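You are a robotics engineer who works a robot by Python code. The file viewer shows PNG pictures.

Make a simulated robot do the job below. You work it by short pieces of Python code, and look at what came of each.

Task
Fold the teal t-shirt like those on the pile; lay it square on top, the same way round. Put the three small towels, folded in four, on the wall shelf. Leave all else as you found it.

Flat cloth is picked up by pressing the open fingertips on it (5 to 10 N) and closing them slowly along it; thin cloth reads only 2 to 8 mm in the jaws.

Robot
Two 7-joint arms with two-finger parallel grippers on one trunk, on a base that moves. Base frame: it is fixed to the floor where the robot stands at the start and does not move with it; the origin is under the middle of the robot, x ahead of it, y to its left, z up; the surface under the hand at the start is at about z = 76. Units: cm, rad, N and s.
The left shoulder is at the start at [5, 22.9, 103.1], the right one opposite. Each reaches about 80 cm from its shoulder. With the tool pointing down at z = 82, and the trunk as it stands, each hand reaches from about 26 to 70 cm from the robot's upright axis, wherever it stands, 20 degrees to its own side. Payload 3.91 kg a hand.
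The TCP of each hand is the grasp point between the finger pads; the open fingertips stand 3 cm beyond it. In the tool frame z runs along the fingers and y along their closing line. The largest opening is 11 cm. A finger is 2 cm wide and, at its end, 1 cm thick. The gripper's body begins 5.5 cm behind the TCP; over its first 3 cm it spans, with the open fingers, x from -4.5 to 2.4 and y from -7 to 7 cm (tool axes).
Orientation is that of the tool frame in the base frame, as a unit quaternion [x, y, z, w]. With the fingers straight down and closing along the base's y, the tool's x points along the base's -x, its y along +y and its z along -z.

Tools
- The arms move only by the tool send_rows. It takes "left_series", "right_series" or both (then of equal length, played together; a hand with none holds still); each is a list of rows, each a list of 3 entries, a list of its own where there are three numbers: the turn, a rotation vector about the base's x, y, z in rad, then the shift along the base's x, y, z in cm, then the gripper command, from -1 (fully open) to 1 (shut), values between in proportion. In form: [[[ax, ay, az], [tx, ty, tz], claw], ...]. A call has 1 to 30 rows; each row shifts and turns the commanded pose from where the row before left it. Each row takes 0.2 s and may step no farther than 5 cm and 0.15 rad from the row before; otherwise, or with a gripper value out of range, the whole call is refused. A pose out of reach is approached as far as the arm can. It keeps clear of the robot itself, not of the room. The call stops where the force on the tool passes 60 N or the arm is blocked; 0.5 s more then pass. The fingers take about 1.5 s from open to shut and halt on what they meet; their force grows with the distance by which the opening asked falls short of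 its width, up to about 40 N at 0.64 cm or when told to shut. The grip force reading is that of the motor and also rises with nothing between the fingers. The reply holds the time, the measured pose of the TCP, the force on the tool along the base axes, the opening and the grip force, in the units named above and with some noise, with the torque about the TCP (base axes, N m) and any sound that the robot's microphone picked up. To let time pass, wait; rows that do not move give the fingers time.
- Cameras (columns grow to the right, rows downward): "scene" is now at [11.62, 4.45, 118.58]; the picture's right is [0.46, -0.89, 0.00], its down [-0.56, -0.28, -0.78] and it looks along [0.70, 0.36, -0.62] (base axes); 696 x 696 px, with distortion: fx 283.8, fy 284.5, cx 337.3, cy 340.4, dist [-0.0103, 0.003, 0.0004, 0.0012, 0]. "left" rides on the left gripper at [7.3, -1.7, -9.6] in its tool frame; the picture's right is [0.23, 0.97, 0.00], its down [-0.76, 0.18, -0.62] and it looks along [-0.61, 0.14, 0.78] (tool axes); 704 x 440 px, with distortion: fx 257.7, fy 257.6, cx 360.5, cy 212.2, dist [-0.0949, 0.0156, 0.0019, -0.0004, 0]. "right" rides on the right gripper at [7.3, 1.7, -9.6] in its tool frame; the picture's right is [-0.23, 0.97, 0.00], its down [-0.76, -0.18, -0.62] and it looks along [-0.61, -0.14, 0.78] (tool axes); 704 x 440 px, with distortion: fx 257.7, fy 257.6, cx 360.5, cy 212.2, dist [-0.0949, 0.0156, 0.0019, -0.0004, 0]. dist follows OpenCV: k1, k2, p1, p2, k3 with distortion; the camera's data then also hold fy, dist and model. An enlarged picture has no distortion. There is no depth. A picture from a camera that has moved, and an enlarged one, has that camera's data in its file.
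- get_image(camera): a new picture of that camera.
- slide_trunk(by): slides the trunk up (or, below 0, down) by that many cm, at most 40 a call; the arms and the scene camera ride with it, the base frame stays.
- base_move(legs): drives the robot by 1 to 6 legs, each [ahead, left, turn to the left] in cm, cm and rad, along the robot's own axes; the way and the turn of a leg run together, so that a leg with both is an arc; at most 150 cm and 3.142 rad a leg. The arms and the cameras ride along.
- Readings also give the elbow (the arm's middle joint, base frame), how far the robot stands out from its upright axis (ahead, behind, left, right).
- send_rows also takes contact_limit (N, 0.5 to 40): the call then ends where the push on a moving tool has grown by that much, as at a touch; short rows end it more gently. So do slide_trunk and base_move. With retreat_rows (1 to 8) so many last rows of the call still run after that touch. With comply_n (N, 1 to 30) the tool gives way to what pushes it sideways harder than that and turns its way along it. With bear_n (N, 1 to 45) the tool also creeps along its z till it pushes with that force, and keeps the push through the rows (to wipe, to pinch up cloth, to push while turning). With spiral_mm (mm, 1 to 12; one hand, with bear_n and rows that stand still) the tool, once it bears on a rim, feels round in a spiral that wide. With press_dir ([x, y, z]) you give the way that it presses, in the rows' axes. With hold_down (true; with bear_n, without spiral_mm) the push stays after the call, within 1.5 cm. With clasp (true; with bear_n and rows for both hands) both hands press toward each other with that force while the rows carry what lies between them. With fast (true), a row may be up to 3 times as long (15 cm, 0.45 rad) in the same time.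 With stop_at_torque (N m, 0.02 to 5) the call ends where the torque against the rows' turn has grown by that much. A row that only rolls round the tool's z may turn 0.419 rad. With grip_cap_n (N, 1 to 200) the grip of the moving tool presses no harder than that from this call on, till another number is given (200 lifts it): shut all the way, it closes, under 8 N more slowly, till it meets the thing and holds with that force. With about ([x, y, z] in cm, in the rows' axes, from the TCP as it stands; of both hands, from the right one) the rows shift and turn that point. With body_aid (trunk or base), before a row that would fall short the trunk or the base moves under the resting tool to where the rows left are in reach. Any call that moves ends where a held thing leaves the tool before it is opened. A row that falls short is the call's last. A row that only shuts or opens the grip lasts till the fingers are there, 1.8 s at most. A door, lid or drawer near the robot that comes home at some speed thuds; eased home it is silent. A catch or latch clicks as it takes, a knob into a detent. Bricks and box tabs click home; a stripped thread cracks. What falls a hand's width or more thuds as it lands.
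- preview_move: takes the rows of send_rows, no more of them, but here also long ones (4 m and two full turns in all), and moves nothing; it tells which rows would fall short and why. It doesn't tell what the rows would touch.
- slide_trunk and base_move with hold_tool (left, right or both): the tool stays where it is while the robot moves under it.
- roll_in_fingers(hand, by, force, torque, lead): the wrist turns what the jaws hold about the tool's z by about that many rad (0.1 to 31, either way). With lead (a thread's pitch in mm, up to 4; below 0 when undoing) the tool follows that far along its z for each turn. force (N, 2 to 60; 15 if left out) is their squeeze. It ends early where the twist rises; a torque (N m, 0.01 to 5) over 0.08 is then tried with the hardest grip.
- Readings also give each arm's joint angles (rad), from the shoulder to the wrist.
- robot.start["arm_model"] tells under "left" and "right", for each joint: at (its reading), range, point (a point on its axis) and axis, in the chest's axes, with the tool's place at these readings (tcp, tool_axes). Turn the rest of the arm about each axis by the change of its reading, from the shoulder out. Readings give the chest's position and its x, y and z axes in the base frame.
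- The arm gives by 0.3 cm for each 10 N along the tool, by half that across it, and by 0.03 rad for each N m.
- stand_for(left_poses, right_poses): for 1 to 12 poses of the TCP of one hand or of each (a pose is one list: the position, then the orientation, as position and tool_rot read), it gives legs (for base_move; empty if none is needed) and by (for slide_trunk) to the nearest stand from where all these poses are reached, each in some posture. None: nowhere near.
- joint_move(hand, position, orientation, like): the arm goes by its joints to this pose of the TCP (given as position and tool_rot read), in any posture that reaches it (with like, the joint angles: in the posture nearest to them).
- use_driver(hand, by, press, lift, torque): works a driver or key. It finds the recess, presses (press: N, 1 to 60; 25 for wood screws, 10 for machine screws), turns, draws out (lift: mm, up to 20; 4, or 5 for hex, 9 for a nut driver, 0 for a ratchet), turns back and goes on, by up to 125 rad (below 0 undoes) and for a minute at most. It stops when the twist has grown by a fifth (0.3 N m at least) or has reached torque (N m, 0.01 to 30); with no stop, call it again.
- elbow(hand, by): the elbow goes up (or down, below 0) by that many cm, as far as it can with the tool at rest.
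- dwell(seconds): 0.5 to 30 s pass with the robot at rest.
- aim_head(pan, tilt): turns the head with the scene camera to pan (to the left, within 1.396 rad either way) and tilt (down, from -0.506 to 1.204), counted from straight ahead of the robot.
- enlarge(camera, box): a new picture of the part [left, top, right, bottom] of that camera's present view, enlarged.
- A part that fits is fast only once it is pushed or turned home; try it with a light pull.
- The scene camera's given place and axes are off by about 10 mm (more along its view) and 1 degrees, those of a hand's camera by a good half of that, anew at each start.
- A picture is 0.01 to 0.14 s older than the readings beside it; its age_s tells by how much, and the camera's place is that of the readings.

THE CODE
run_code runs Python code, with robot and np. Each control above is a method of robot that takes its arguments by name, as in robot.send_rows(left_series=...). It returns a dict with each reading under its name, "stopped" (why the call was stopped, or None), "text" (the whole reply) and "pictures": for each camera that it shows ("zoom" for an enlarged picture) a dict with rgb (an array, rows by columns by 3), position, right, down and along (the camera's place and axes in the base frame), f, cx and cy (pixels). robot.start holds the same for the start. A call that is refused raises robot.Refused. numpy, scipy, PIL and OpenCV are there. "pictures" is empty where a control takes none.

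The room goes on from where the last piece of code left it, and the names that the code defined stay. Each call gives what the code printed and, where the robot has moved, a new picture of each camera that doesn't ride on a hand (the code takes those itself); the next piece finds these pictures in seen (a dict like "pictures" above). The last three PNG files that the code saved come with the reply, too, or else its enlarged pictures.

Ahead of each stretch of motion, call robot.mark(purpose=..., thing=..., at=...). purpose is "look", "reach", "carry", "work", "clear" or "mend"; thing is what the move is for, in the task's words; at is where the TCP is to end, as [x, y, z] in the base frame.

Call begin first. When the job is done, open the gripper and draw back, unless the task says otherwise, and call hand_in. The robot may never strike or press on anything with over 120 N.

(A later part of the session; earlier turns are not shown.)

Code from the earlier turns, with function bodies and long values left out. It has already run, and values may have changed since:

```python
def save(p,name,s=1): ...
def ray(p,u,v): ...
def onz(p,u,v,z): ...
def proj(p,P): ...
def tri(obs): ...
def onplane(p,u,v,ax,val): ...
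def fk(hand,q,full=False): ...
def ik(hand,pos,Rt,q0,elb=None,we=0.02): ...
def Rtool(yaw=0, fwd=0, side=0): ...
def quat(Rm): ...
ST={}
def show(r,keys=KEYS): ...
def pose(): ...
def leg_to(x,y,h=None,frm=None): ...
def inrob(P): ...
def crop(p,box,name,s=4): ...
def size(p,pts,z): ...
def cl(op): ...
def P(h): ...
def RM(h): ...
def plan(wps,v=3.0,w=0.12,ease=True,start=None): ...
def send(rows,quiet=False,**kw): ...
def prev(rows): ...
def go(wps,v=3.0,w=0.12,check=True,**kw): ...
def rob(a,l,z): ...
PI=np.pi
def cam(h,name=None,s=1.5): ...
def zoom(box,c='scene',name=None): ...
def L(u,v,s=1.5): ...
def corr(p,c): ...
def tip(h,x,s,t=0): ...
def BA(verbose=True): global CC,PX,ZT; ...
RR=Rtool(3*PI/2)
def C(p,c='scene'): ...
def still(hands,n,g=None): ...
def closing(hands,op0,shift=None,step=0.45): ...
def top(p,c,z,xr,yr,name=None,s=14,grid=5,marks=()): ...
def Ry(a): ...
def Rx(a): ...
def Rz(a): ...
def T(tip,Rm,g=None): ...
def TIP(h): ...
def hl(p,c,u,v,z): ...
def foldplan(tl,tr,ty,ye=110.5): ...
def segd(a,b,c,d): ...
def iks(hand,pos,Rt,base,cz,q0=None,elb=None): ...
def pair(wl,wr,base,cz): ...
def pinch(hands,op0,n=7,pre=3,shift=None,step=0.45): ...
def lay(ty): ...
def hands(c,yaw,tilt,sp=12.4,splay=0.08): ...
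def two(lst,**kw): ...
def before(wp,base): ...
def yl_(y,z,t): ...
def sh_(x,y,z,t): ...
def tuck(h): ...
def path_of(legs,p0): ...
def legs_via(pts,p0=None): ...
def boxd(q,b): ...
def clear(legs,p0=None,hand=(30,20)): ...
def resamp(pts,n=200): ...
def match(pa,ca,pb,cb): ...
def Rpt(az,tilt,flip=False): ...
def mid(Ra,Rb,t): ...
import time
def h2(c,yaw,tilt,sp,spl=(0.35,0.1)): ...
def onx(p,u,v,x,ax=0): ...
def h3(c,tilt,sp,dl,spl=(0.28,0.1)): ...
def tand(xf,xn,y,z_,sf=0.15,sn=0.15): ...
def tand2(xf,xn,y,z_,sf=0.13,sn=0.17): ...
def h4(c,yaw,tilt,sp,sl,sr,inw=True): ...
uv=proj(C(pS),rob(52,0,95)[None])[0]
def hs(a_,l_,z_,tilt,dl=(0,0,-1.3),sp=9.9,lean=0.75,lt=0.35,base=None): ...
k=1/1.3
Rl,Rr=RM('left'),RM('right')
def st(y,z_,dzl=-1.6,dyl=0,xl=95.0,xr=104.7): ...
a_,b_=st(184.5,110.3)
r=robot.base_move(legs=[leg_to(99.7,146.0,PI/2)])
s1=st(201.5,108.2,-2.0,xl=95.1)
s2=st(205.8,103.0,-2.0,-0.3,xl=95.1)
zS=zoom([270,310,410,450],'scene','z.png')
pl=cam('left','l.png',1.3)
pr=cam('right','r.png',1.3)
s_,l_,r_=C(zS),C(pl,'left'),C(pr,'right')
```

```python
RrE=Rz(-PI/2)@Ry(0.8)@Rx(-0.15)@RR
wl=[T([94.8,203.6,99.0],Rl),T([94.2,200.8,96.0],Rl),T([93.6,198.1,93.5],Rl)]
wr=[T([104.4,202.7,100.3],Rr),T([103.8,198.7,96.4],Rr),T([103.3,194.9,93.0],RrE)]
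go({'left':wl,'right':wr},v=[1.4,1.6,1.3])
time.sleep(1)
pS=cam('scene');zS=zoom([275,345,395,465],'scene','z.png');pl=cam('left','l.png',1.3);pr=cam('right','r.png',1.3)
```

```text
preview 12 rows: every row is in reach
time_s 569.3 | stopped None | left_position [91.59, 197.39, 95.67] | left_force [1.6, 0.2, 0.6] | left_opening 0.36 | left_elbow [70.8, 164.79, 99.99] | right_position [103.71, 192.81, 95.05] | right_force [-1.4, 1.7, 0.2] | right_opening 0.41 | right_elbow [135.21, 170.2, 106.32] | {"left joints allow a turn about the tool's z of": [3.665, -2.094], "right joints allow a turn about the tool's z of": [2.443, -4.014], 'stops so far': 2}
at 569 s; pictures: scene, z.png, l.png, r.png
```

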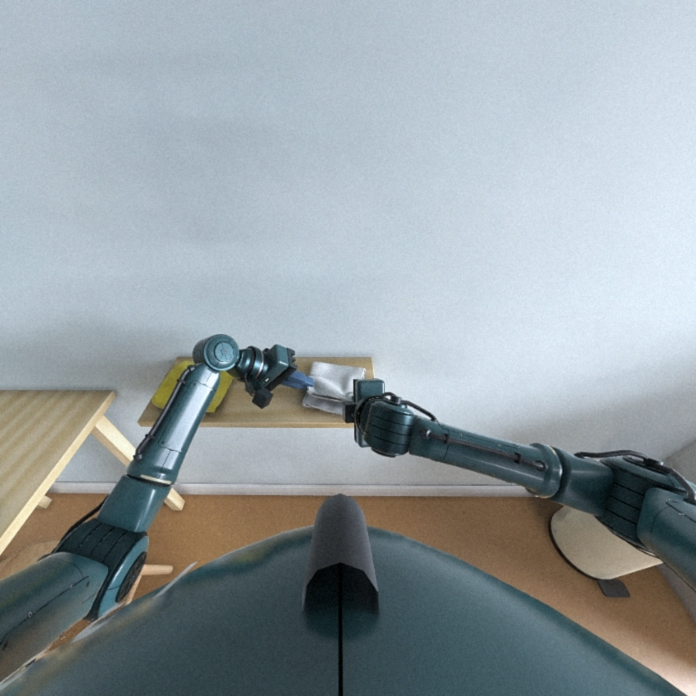

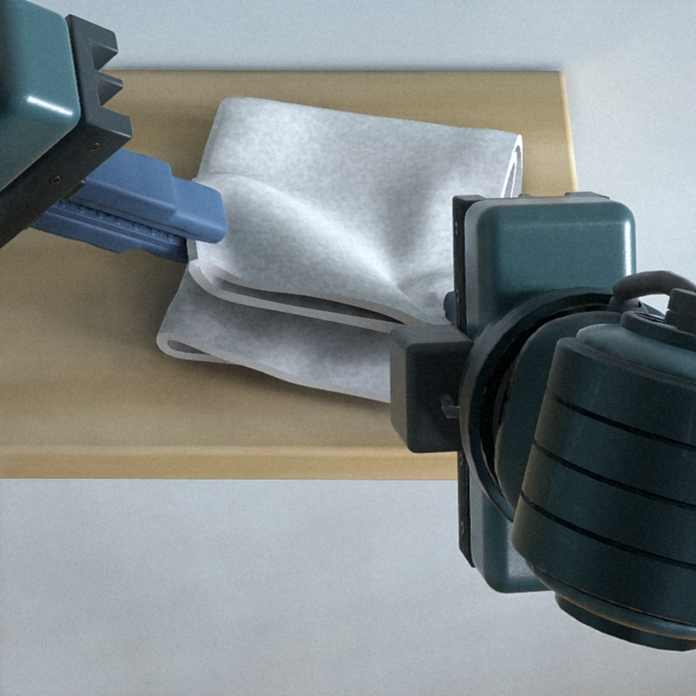

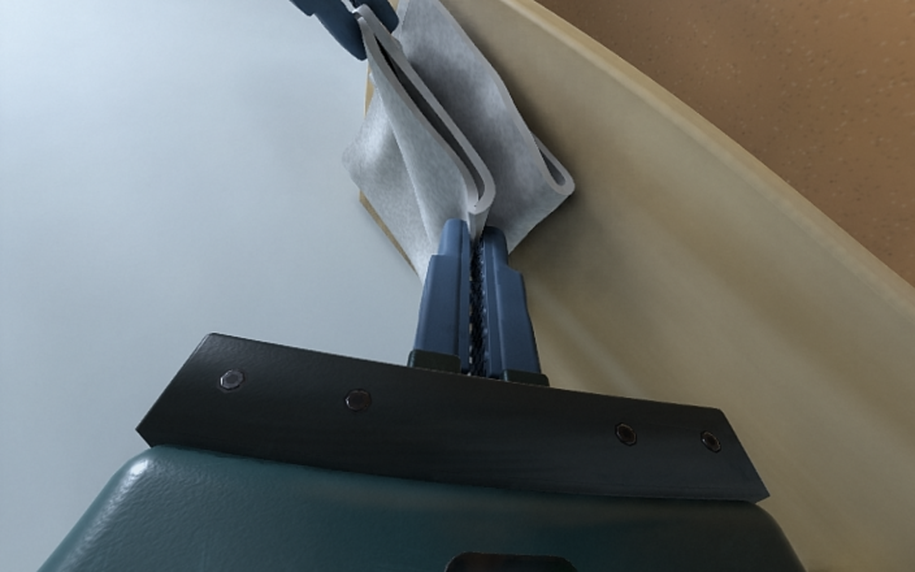

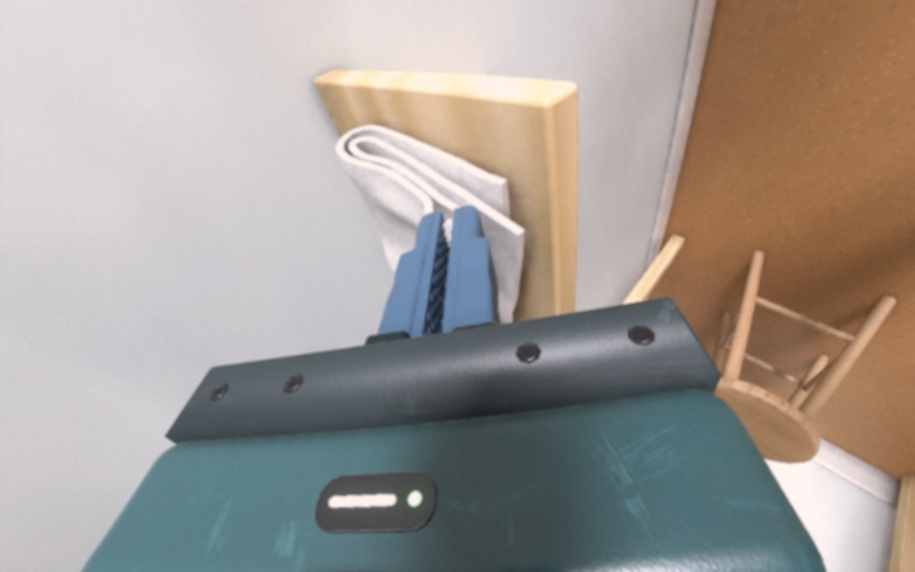

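```python
s_,l_,r_=C(zS),C(pl,'left'),C(pr,'right')
for n,o in dict(inner=[(r_,523*k,231*k)],).items(): print(n,onz(r_,523*k,231*k,91.0),'outer',onz(r_,506*k,179*k,90.3))
print('fold R',tri([(s_,520,137),(r_,338*k,150*k)]),onz(s_,520,137,91.8),'fold L',onz(s_,225,100,92.2),onz(s_,225,100,91.5))
print('tube',tri([(s_,158,341),(l_,574*k,188*k)]),'ridge',tri([(s_,192,265),(l_,476*k,208*k)]))
```

```text
inner [102.41 192.86  91.  ] outer [104.36 194.07  90.3 ]
fold R (array([105.61, 203.48,  93.31]), [0.03835261613356991, 0.038352616133607666]) [105.84 204.93  91.8 ] fold L [ 93.45 206.56  92.2 ] [ 93.36 207.24  91.5 ]
tube (array([ 91.8 , 194.14,  92.02]), [0.1926820524191111, 0.19268205241914121]) ridge (array([ 93.22, 195.36,  94.92]), [0.17521319793395645, 0.175213197934003])
at 569 s; pictures: none, as the robot has not moved
```

```python
robot.mark(purpose='clear',thing='white small towel',at=[84,193,104])
tl,tr=TIP('left'),TIP('right');Rl,Rr=RM('left'),RM('right')
send({'left':[[[0,0,0],[0.03,0,0.1],cl(1.7)]]*3,'right':[[[0,0,0],[0,-0.03,0.1],cl(1.7)]]*3},quiet=True)
wl=[T(tl+[-2.2,0,1.3],Rl,cl(1.9)),T([84,193,102],Rz(-PI/2)@Ry(0.45)@Rx(0.35)@Rtool(PI),cl(3.0))]
wr=[T(tr+[0.2,-2.2,1.3],Rr,cl(1.9)),T([110,188,101],Rr,cl(3.0))]
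go({'left':wl,'right':wr},v=[0.9,2.2])
time.sleep(1)
pS=cam('scene');zS=zoom([275,335,395,455],'scene','z.png');pl=cam('left','l.png',1.3);pr=cam('right','r.png',1.3)
```

```text
preview 9 rows: every row is in reach
time_s 572.5 | stopped None | left_position [82.92, 191.66, 104.57] | left_force [-0.1, 1.2, 0.3] | left_opening 2.97 | left_elbow [62.38, 163.99, 102.79] | right_position [110.44, 185.75, 103.14] | right_force [0.4, 0.9, 0.4] | right_opening 3.04 | right_elbow [142.31, 167.38, 109.79] | {"left joints allow a turn about the tool's z of": [4.014, -2.967], "right joints allow a turn about the tool's z of": [2.967, -3.84], 'stops so far': 2}
at 572 s; pictures: scene, z.png, l.png, r.png
```

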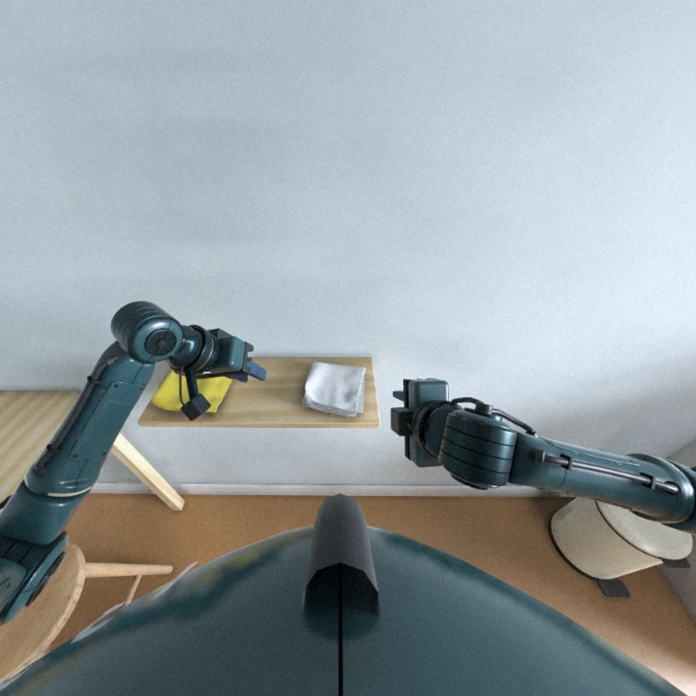

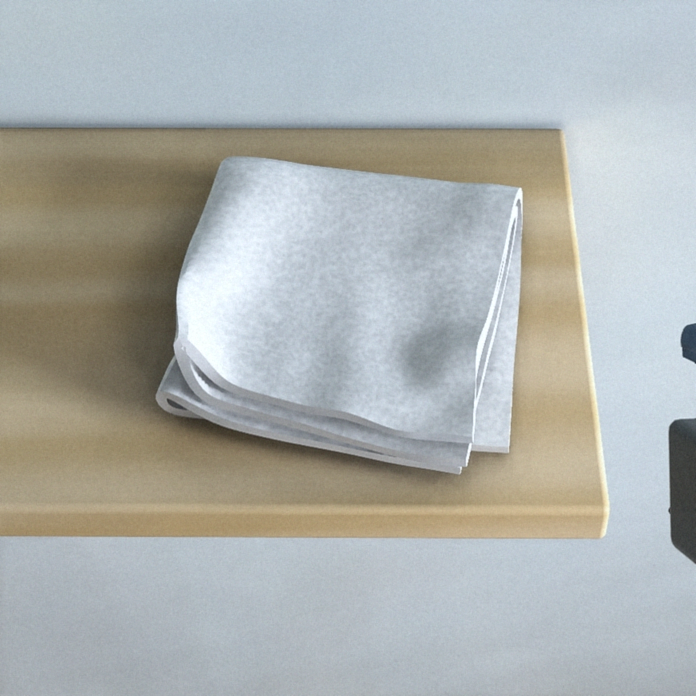

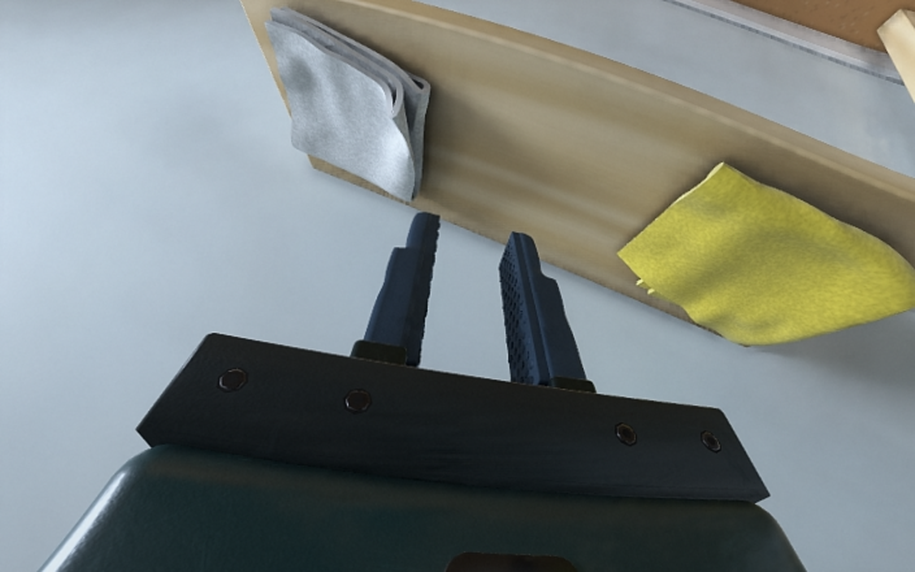

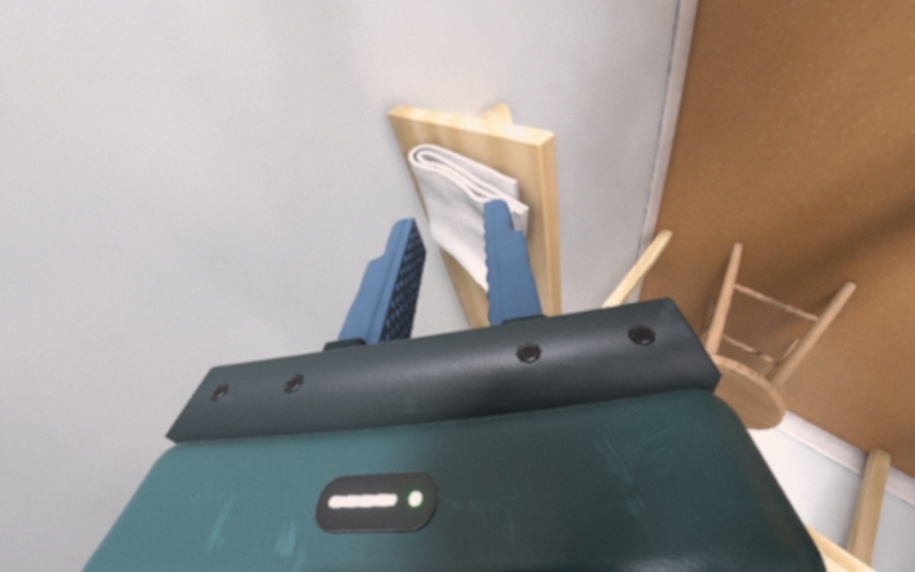

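```python
s_,l_,r_=C(zS),C(pl,'left'),C(pr,'right')
for n,o in dict(ridge=[(s_,180,340),(l_,396*k,108*k)],tube=[(s_,157,398),(l_,429*k,85*k)],top=[(s_,473,440),(l_,266*k,24*k)],bot=[(s_,510,450),(r_,517*k,181*k)],foldL=[(s_,225,160),(l_,411*k,198*k)],foldR=[(s_,521,190),(l_,293*k,148*k)]).items():
    X,e=tri(o);print(n,np.round(X,1),np.round(e,2))
zl=zoom([455,100,704,290],'left','zl.png');zy=zoom([140,340,260,440],'scene','zy.png')
```

```text
ridge [ 92.7 195.   93.9] [0.46 0.46]
tube [ 91.7 194.5  91.3] [0.37 0.37]
top [103.3 192.2  92.5] [0.11 0.11]
bot [104.8 193.2  91. ] [0.18 0.18]
foldL [ 93.6 206.1  92. ] [0.37 0.37]
foldR [105.8 203.8  93. ] [0.21 0.21]
at 572 s; pictures: zl.png, zy.png
```

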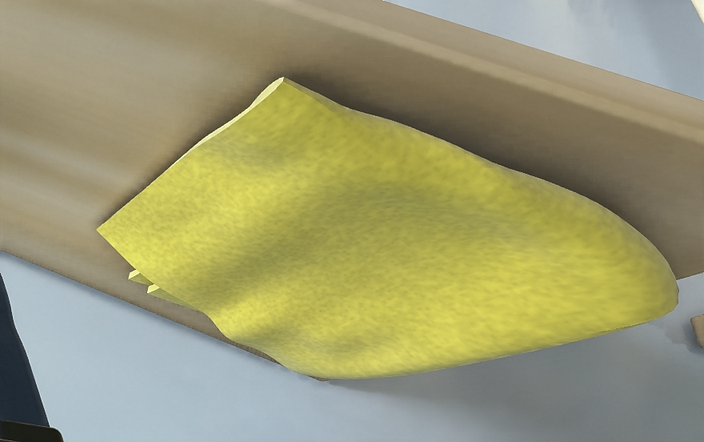

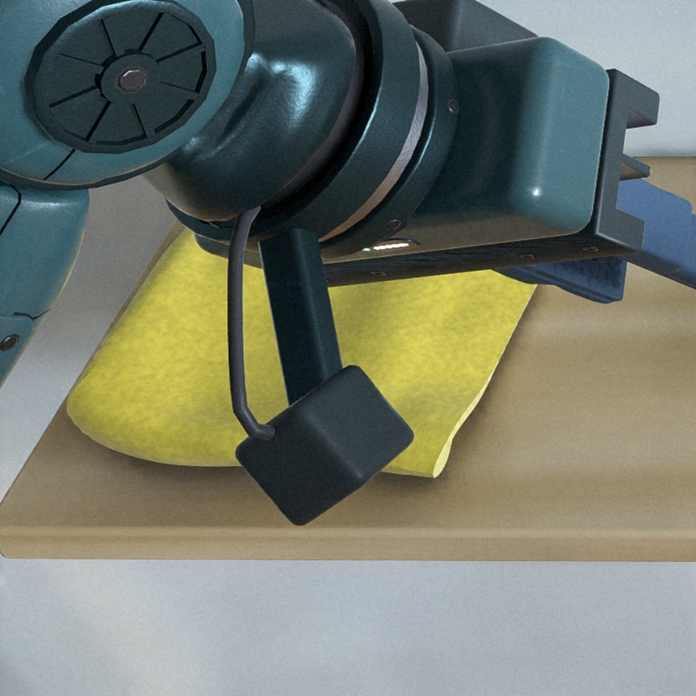

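```python
robot.mark(purpose='reach',thing='yellow small towel',at=[82,199,97])
r=robot.base_move(legs=[leg_to(86,147.5,PI/2)]);show(r,['time_s','stopped','robot x, y, heading'])
RY=Rpt(PI-0.25,0.85,True);print(np.round(RY,2).T)
wr=[T([88,194,100],mid(RM('right'),RY,0.6),cl(3.4)),T([79.5,199,95],RY,cl(3.4))]
wl=[T([64,190,103],RM('left')),T([58,185,103],Rz(-PI/2)@Ry(0.6)@Rx(0.3)@Rtool(PI))]
print(pair(wl[-1],wr[-1],pose(),127.2))
rows=plan({'left':wl,'right':wr},v=2.4);print(prev(rows))
```

```text
time_s 574.6 | stopped None | robot x, y, heading [85.97, 147.41, 1.574] | {'stops so far': 2}
[[-0.25 -0.97  0.  ]
 [-0.64  0.16  0.75]
 [-0.73  0.19 -0.66]]
L err 0.0 m 0.07 j4 el [ 46.33 150.63 101.07] | R err 0.0 m 0.46 j2 el [109.57 169.63 101.3 ] wr_r [ 47.48  -9.71 -17.69]| d 30.0
preview 21 rows: every row is in reach
True
at 575 s; pictures: scene
```

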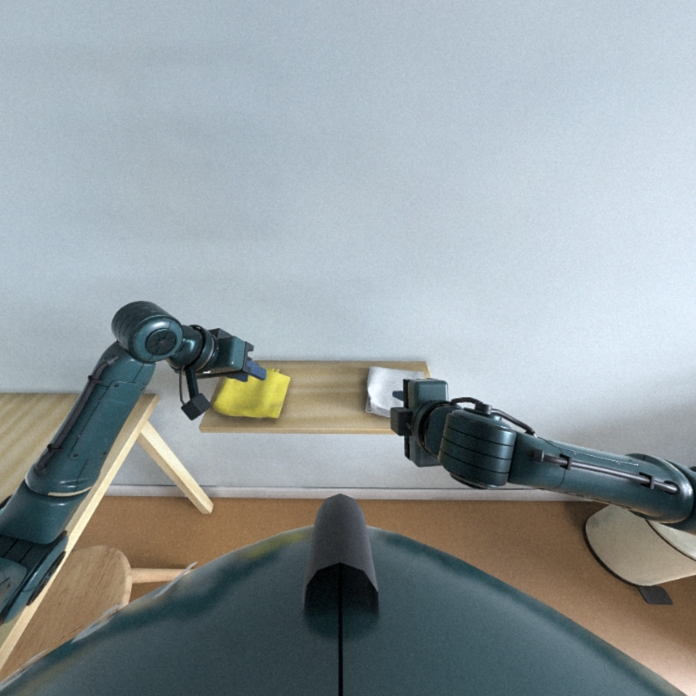

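```python
wl=[T([66,191,102.5],RM('left')),T([61,188,103],RM('left'))]
go({'left':wl,'right':wr},v=2.4)
pS=cam('scene');zS=zoom([200,345,310,440],'scene','z.png');pl=cam('left','l.png',1.3);pr=cam('right','r.png',1.5)
```

```text
preview 21 rows: every row is in reach
time_s 579.2 | stopped None | left_position [60.0, 186.74, 105.54] | left_force [-0.1, 0.9, 0.2] | left_opening 2.97 | left_elbow [42.48, 156.91, 104.3] | right_position [81.71, 198.44, 96.97] | right_force [0.2, 0.7, 0.4] | right_opening 3.35 | right_elbow [108.9, 169.31, 101.11] | {"left joints allow a turn about the tool's z of": [3.665, -2.793], "right joints allow a turn about the tool's z of": [1.396, -4.014], 'stops so far': 2}
at 579 s; pictures: scene, z.png, l.png, r.png
```

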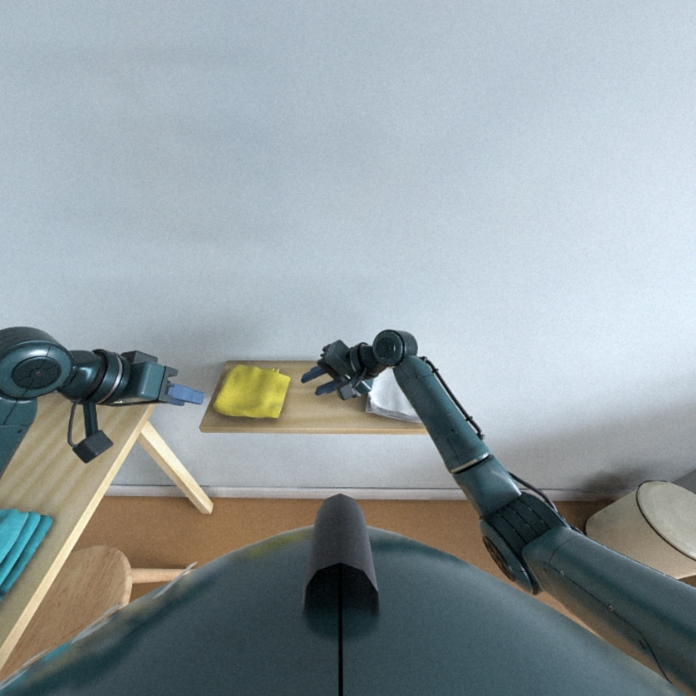

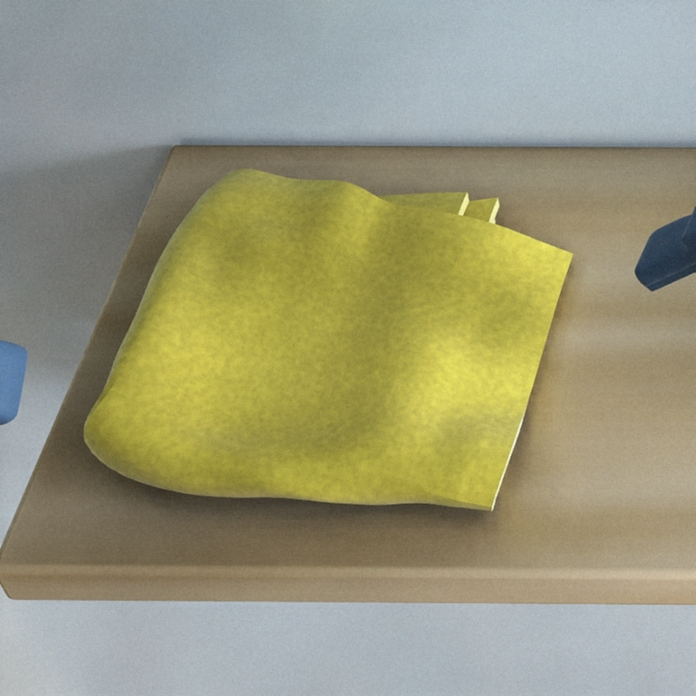

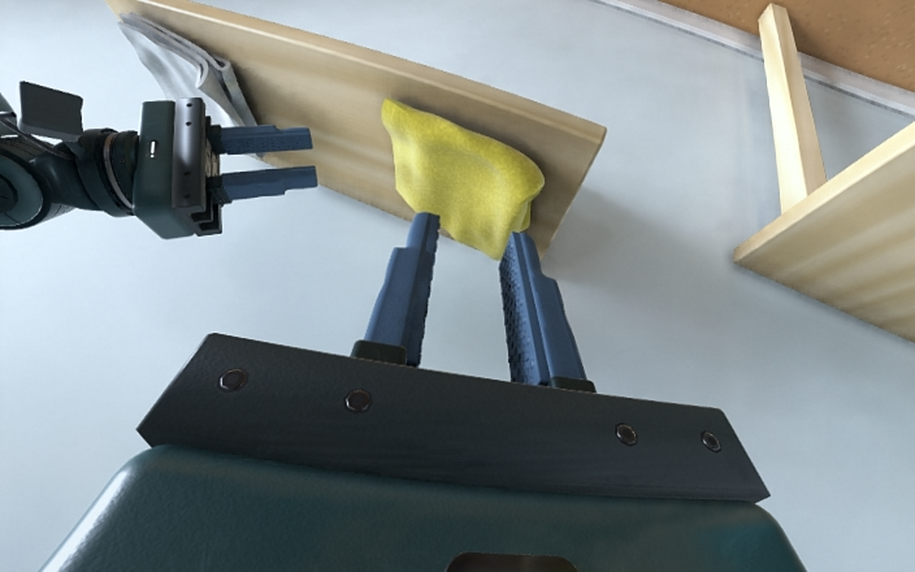

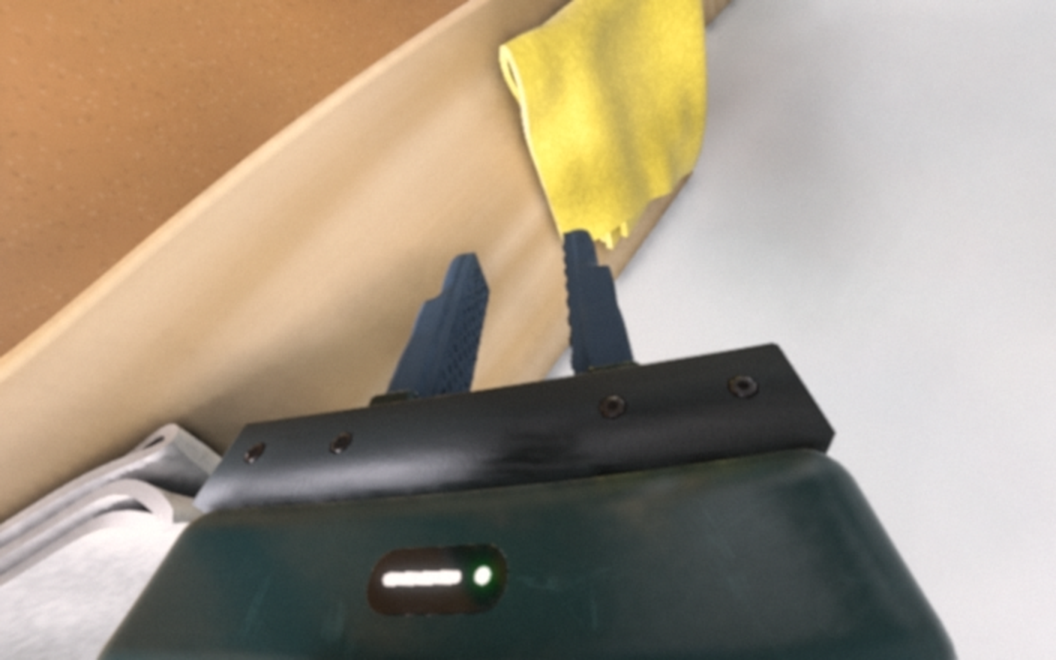

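```python
zr=zoom([310,0,490,180],'right','zr.png');zl=zoom([280,60,440,220],'left','zl.png');zS2=zoom([250,355,300,405],'scene','z.png')
```

```text
at 579 s; pictures: zr.png, zl.png, z.png
```

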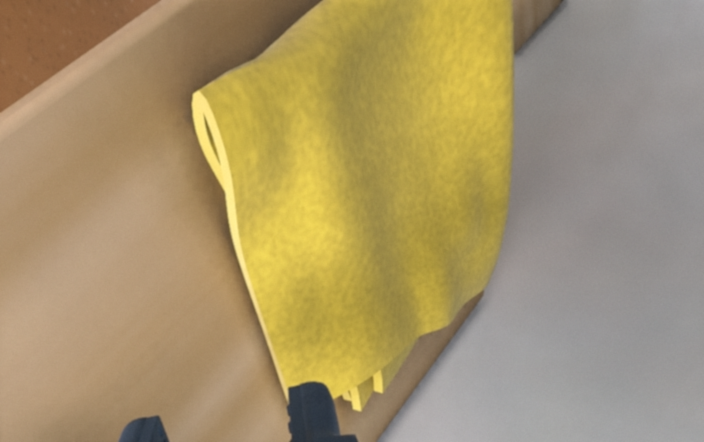

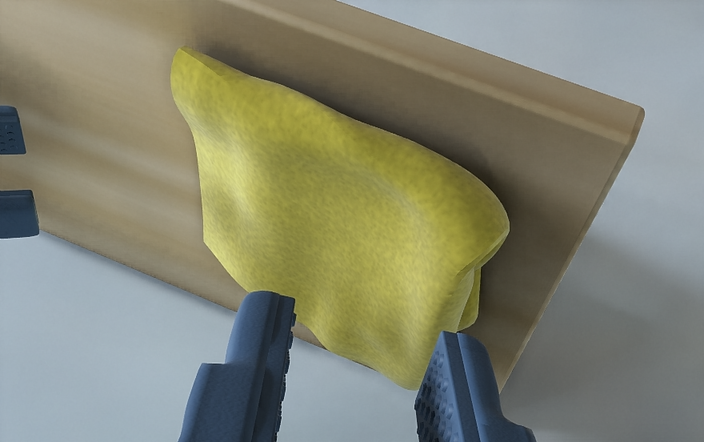

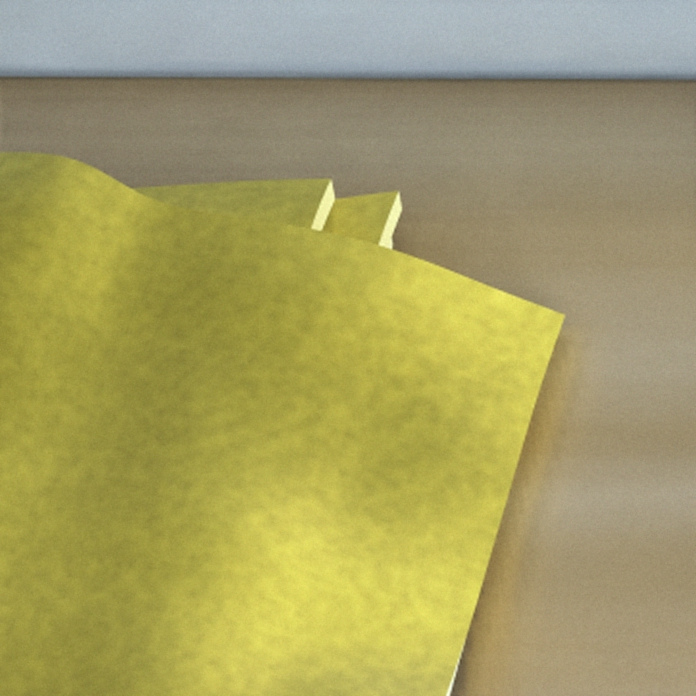

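```python
s_,s2_,l_,r_=C(zS),C(zS2),C(zl,'left'),C(zr,'right')
for n,o in dict(nose=[(s_,493,509),(r_,197,94),(l_,177,52)],nose2=[(s_,493,509),(l_,177,52)],nose3=[(s_,493,509),(r_,197,94)],top=[(s_,573,254),(l_,205,243)],c1=[(s2_,331,181),(r_,382,392)],c2=[(s2_,399,193),(r_,360,409)],join=[(s_,522,418),(r_,231,195)],fl=[(s_,86,430),(l_,509,230)]).items():
    X,e=tri(o);print(n,np.round(X,1),np.round(e,2))
print('shelf',[np.round(onz(s_,u,v,90.05),1).tolist() for u,v in[(3,563),(480,566),(174,146)]])
print('front fold',[np.round(onz(s_,u,v,91.0),1).tolist() for u,v in[(493,509),(420,503),(300,499),(180,493)]])
print('hem',[np.round(onz(s_,u,v,91.2),1).tolist() for u,v in[(495,497),(510,455),(525,410),(545,340),(573,254)]])
```

```text
nose [ 73.2 193.   91.2] [0.26 0.76 0.52]
nose2 [ 73.3 192.5  91.2] [0.12 0.12]
nose3 [ 72.9 193.4  91. ] [0.49 0.49]
top [ 74.2 204.3  90.2] [0.2 0.2]
c1 [ 70.2 206.3  92.3] [0.4 0.4]
c2 [ 71.3 206.5  91.8] [0.37 0.37]
join [ 73.7 195.9  92. ] [0.14 0.14]
fl [ 59.4 194.7  91.8] [0.4 0.4]
shelf [[57.3, 191.2, 90.1], [72.9, 191.3, 90.0], [57.1, 210.3, 90.0]]
front fold [[73.2, 192.8, 91.0], [70.7, 193.0, 91.0], [66.7, 193.1, 91.0], [62.7, 193.3, 91.0]]
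hem [[73.2, 193.1, 91.2], [73.4, 194.8, 91.2], [73.7, 196.6, 91.2], [73.9, 199.7, 91.2], [74.4, 203.8, 91.2]]
at 579 s; pictures: none, as the robot has not moved
```

```python
RM_=Rpt(PI/2-0.08,0.17)
wr=[T([87,194,96.5],RM_,cl(3.4))]
print(pair(T(TIP('left'),RM('left')),wr[0],pose(),127.2),pair(T(TIP('left')-[15,0,0],RM('left')),T([72,194,90.5],RM_),(71,147.5,PI/2),127.2))
robot.mark(purpose='mend',thing='yellow small towel, refold',at=[72,193.5,93.5])
go({'right':wr},v=2.0)
r=robot.base_move(legs=[leg_to(71,147.5,PI/2)]);show(r,['time_s','stopped','robot x, y, heading'])
print(TIP('right'))
pr=cam('right','r.png',1.5);pS=cam('scene');zS=zoom([280,350,400,450],'scene','z.png')
```

```text
L err 0.0 m 0.22 j4 el [ 42.5  156.91 104.33] | R err 0.0 m 0.20 j6 el [113.28 178.41 110.68] wr_r [42.89 -0.9  -9.02]| d 27.5 L err 0.0 m 0.22 j4 el [ 27.52 156.88 104.34] | R err 0.0 m 0.33 j6 el [ 98.34 176.87 108.45] wr_r [ 42.8   -0.7  -15.02]| d 27.2
preview 18 rows: every row is in reach
time_s 583.2 | stopped None | left_position [60.01, 186.75, 105.54] | left_force [0.1, 0.8, 0.2] | left_opening 2.97 | left_elbow [42.48, 156.91, 104.3] | right_position [86.95, 193.48, 99.51] | right_force [0.1, 0.4, 0.2] | right_opening 3.35 | right_elbow [113.11, 178.28, 110.61] | {"right joints allow a turn about the tool's z of": [3.491, -2.793], 'stops so far': 2}
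time_s 585.0 | stopped None | robot x, y, heading [71.74, 147.47, 1.57] | {'stops so far': 2}
[ 72.38 194.07  96.57]
at 585 s; pictures: scene, r.png, z.png
```

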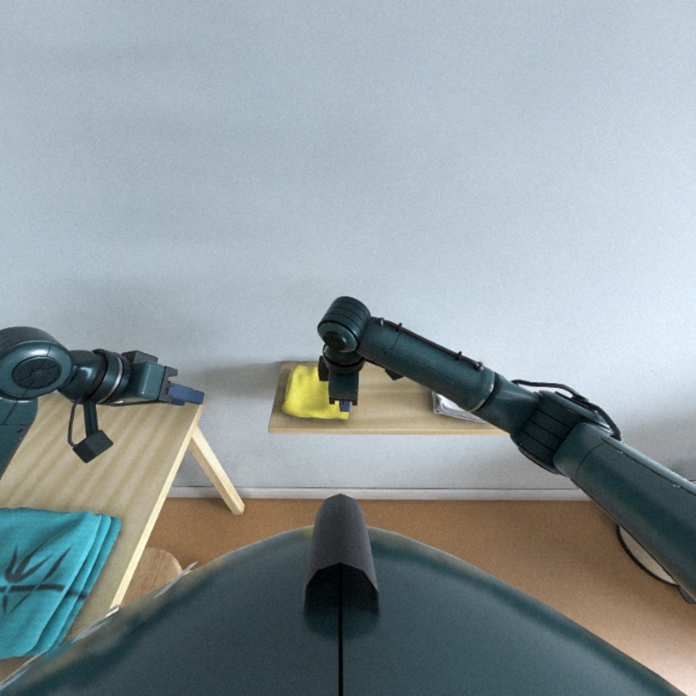

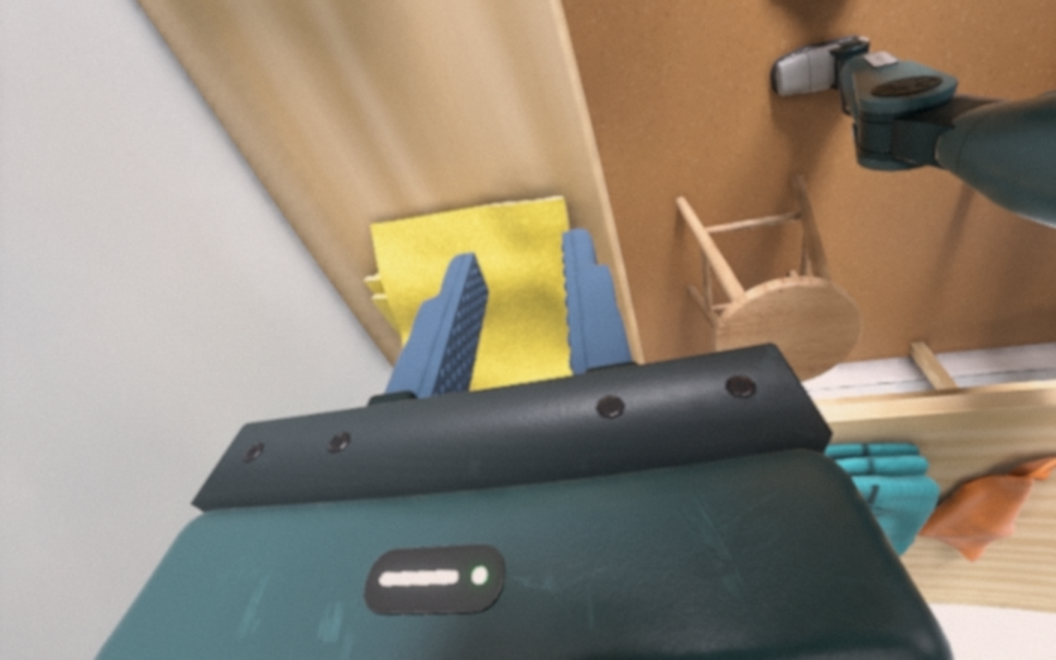

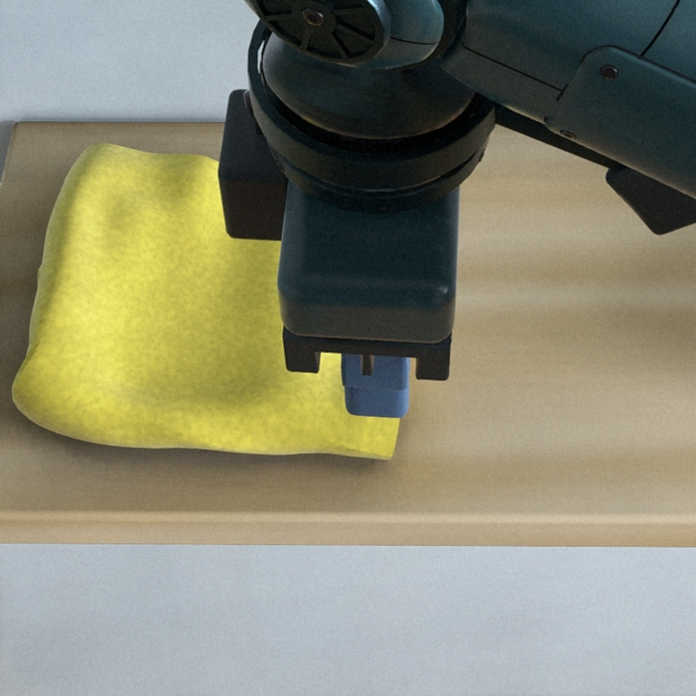

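```python
r_=C(pr,'right');s_=C(zS)
print('nose',tri([(r_,*L(564,197)),(s_,392,459)]),hl(pr,'right',564,197,91.2),hl(pr,'right',571,235,91.2),'edge',hl(pr,'right',590,180,90.05),hl(pr,'right',600,230,90.05),'corner',hl(pr,'right',371,224,90.6))
print('scene',onz(s_,392,459,91.2),onz(s_,392,513,90.05))
```

```text
nose (array([ 72.83, 192.85,  91.44]), [0.33246333798259065, 0.33246333798258354]) [ 72.47 193.15  91.2 ] [ 70.41 193.37  91.2 ] edge [ 72.59 191.9   90.05] [ 69.79 192.05  90.05] corner [ 73.6  204.64  90.6 ]
scene [ 73.05 192.71  91.2 ] [ 73.06 191.26  90.05]
at 585 s; pictures: none, as the robot has not moved
```

```python
go({'right':[T([71.6,194.3,93.0],RM_),T([71.6,194.35,91.1],RM_)]},v=[1.6,0.8],quiet=True)
send(still(['right'],5),bear_n=5);print(TIP('right'))
pr=cam('right','r0.png',1.5)
d_=np.array([np.cos(PI/2-0.08),np.sin(PI/2-0.08),0])
if abs(ST['right_force'][1])<3 and TIP('right')[2]>89.9:
    send(closing(['right'],3.35,shift={'right':1.5*d_},step=0.4),bear_n=5);print(TIP('right'))
zr=zoom([260,70,460,270],'right','zr.png');zS=zoom([300,370,380,450],'scene','z.png')
```

```text
preview 6 rows: every row is in reach
time_s 587.7 | stopped None | left_position [45.47, 186.89, 105.55] | left_force [-0.1, 1.2, 0.1] | left_opening 2.97 | left_elbow [27.9, 157.21, 104.31] | right_position [71.68, 193.95, 93.7] | right_force [0.8, 0.0, 5.3] | right_opening 3.33 | right_elbow [97.9, 177.1, 108.7] | {'left_mean force': [-0.08, 1.14, 0.14], 'right_mean force': [0.32, 0.44, 2.66], "right joints allow a turn about the tool's z of": [3.142, -2.967], 'stops so far': 2}
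[ 71.72 194.44  90.74]
time_s 589.7 | stopped None | left_position [45.46, 186.88, 105.55] | left_force [-0.1, 1.1, 0.1] | left_opening 2.97 | left_elbow [27.9, 157.21, 104.31] | right_position [71.73, 195.39, 93.77] | right_force [-0.3, -1.0, 4.7] | right_opening 0.8 | right_elbow [97.49, 177.5, 109.19] | {'left_mean force': [-0.1, 1.16, 0.12], 'right_mean force': [-0.33, -0.82, 4.77], "right joints allow a turn about the tool's z of": [3.316, -2.793], 'stops so far': 2}
[ 71.77 195.9   90.81]
at 590 s; pictures: scene, r0.png, zr.png, z.png
```

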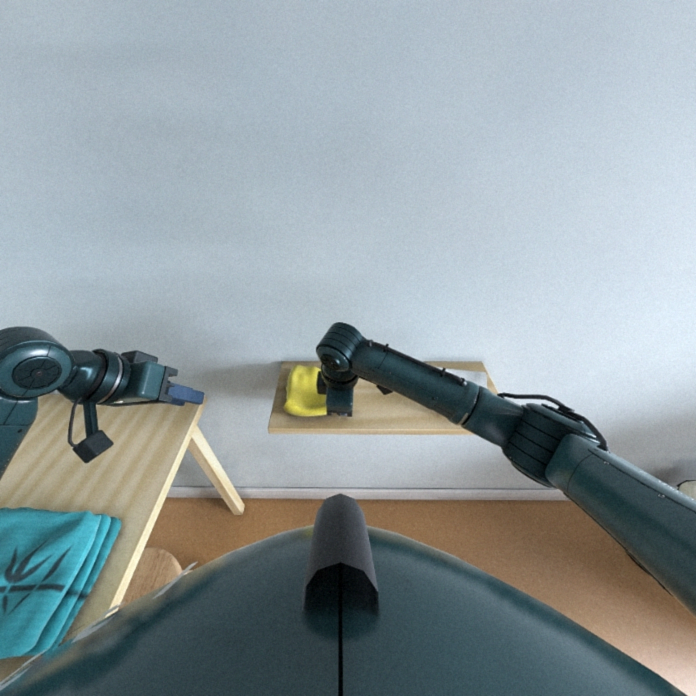

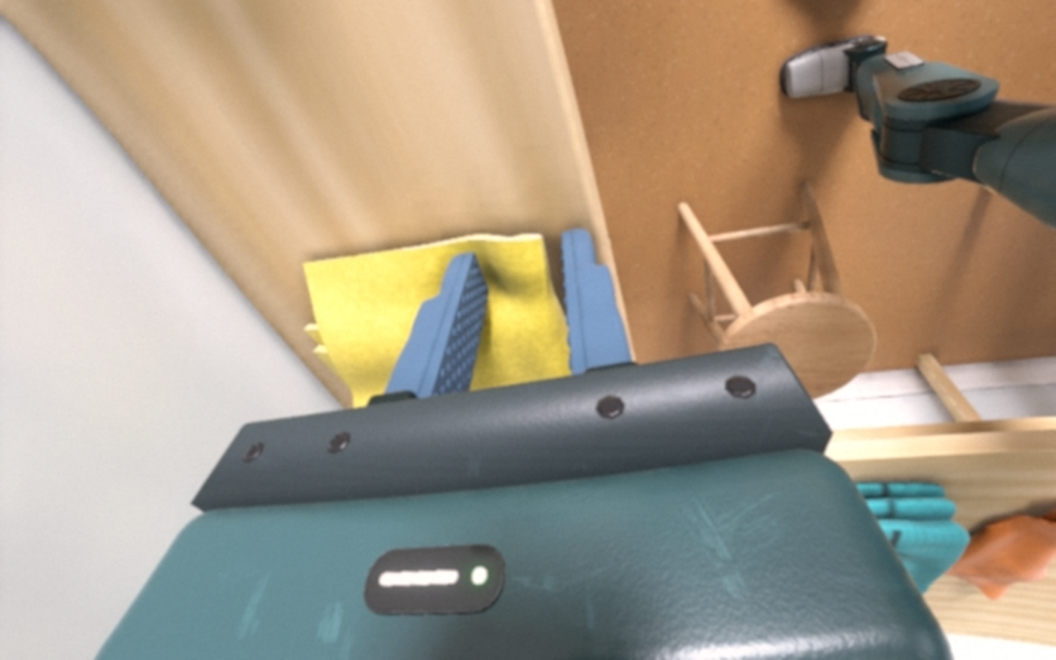

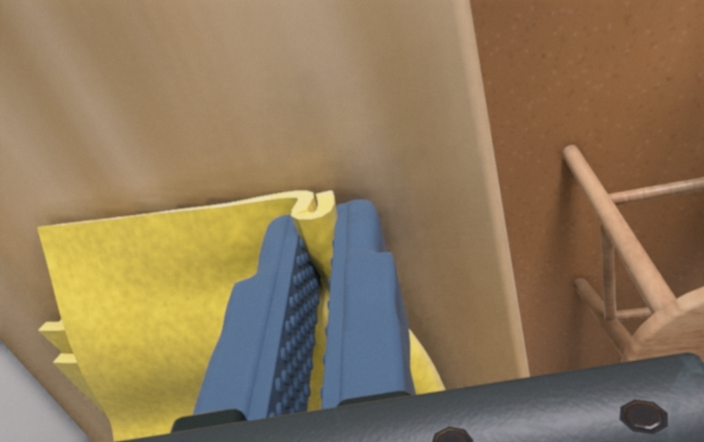

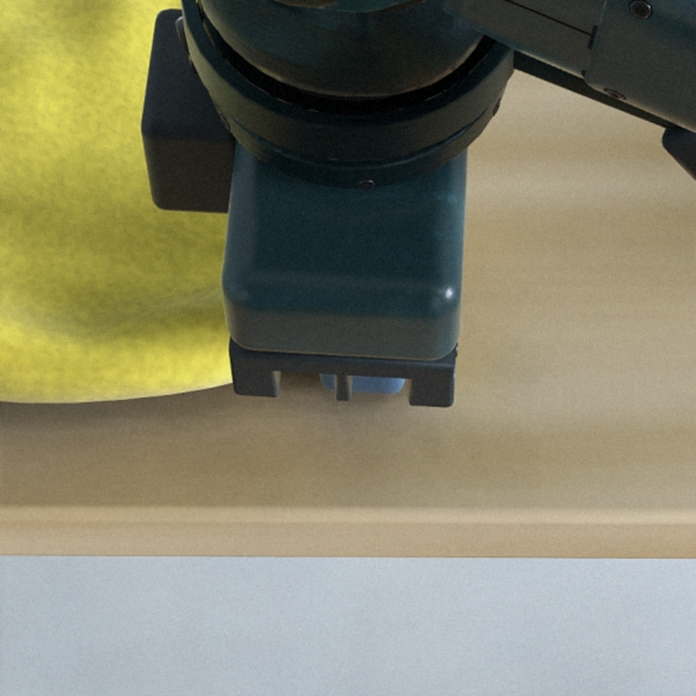

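```python
go({'right':[T(TIP('right')+[0,0.5,5],RM('right'))]},v=1.2)
zr=zoom([230,40,470,280],'right','zr.png');zS=zoom([275,350,385,440],'scene','z.png')
```

```text
preview 6 rows: every row is in reach
time_s 591.2 | stopped None | left_position [45.46, 186.92, 105.54] | left_force [-0.3, 1.1, 0.1] | left_opening 2.97 | left_elbow [27.9, 157.21, 104.31] | right_position [71.75, 195.9, 98.6] | right_force [-0.2, 0.5, 0.3] | right_opening 0.78 | right_elbow [97.41, 178.71, 111.0] | {"right joints allow a turn about the tool's z of": [3.84, -2.793], 'stops so far': 2}
at 591 s; pictures: scene, zr.png, z.png
```

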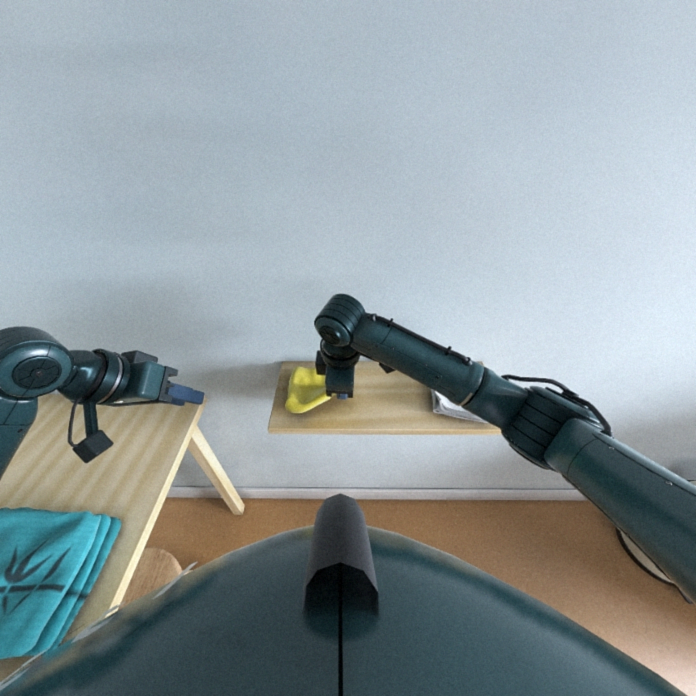

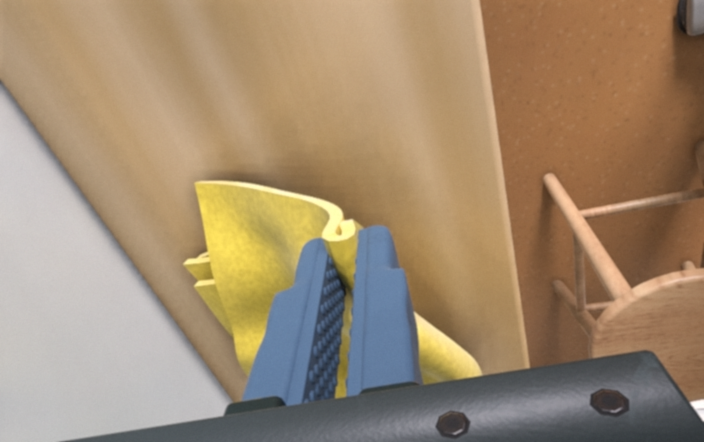

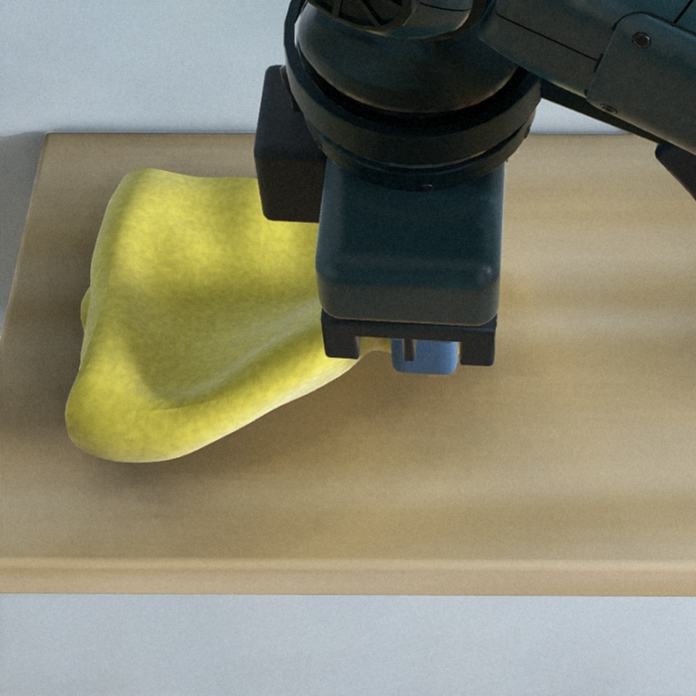

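```python
RRp=Rz(-PI/2)@Ry(0.35)@Rx(-0.55)@Rtool(PI-0.1)
RLg=Rtool(PI/2-0.1,1.15)
wr=[T([68.5,198.5,104],mid(RM('right'),RRp,0.5)),T([66.5,199.5,112],RRp)]
wl=[T([52,185,102],mid(RM('left'),RLg,0.5),cl(3.6)),T([62,186.5,102],RLg,cl(4.4))]
for a_,b_ in zip(wl,wr): print(pair(a_,b_,pose(),127.2))
go({'left':wl,'right':wr},v=1.8)
time.sleep(2.5)
pS=cam('scene');uv=proj(C(pS),np.array([[66,198,100.]]))[0]
zS=zoom([uv[0]-55,uv[1]-55,uv[0]+55,uv[1]+55],'scene','z.png');pl=cam('left','l.png',1.5);pr=cam('right','r.png',1.5)
```

```text
L err 3.9 m 0.02 j4 el [ 59.9  151.81  98.17] | R err 0.0 m 0.23 j6 el [ 95.59 178.83 110.82] wr_r [48.27 -3.27 -2.38]| d 22.7
L err 0.0 m 0.05 j4 el [ 39.37 149.05  97.81] | R err 0.0 m 0.21 j6 el [ 91.51 176.84 108.21] wr_r [45.61 -6.23  2.41]| d 19.6
preview 15 rows: left hand would fall short: row 5, 6, 7, 8, 9, 10, 11, 12, 13, 14 (row 5: joint 4 at its end (1 is at the shoulder); short by 0.8 cm and 0.035 rad; another posture of the arm reaches the last pose; with body_aid the robot looks for a place from which the rows are in reach)
Traceback (most recent call last):
  File "code185", line 6, in <module>
    go({'left':wl,'right':wr},v=1.8)
    ~~^^^^^^^^^^^^^^^^^^^^^^^^^^^^^^
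  File "code28", line 60, in go
    if check and not prev(rows): raise RuntimeError('not in reach')
                                 ^^^^^^^^^^^^^^^^^^^^^^^^^^^^^^^^^^
RuntimeError: not in reach
at 591 s; pictures: scene
```

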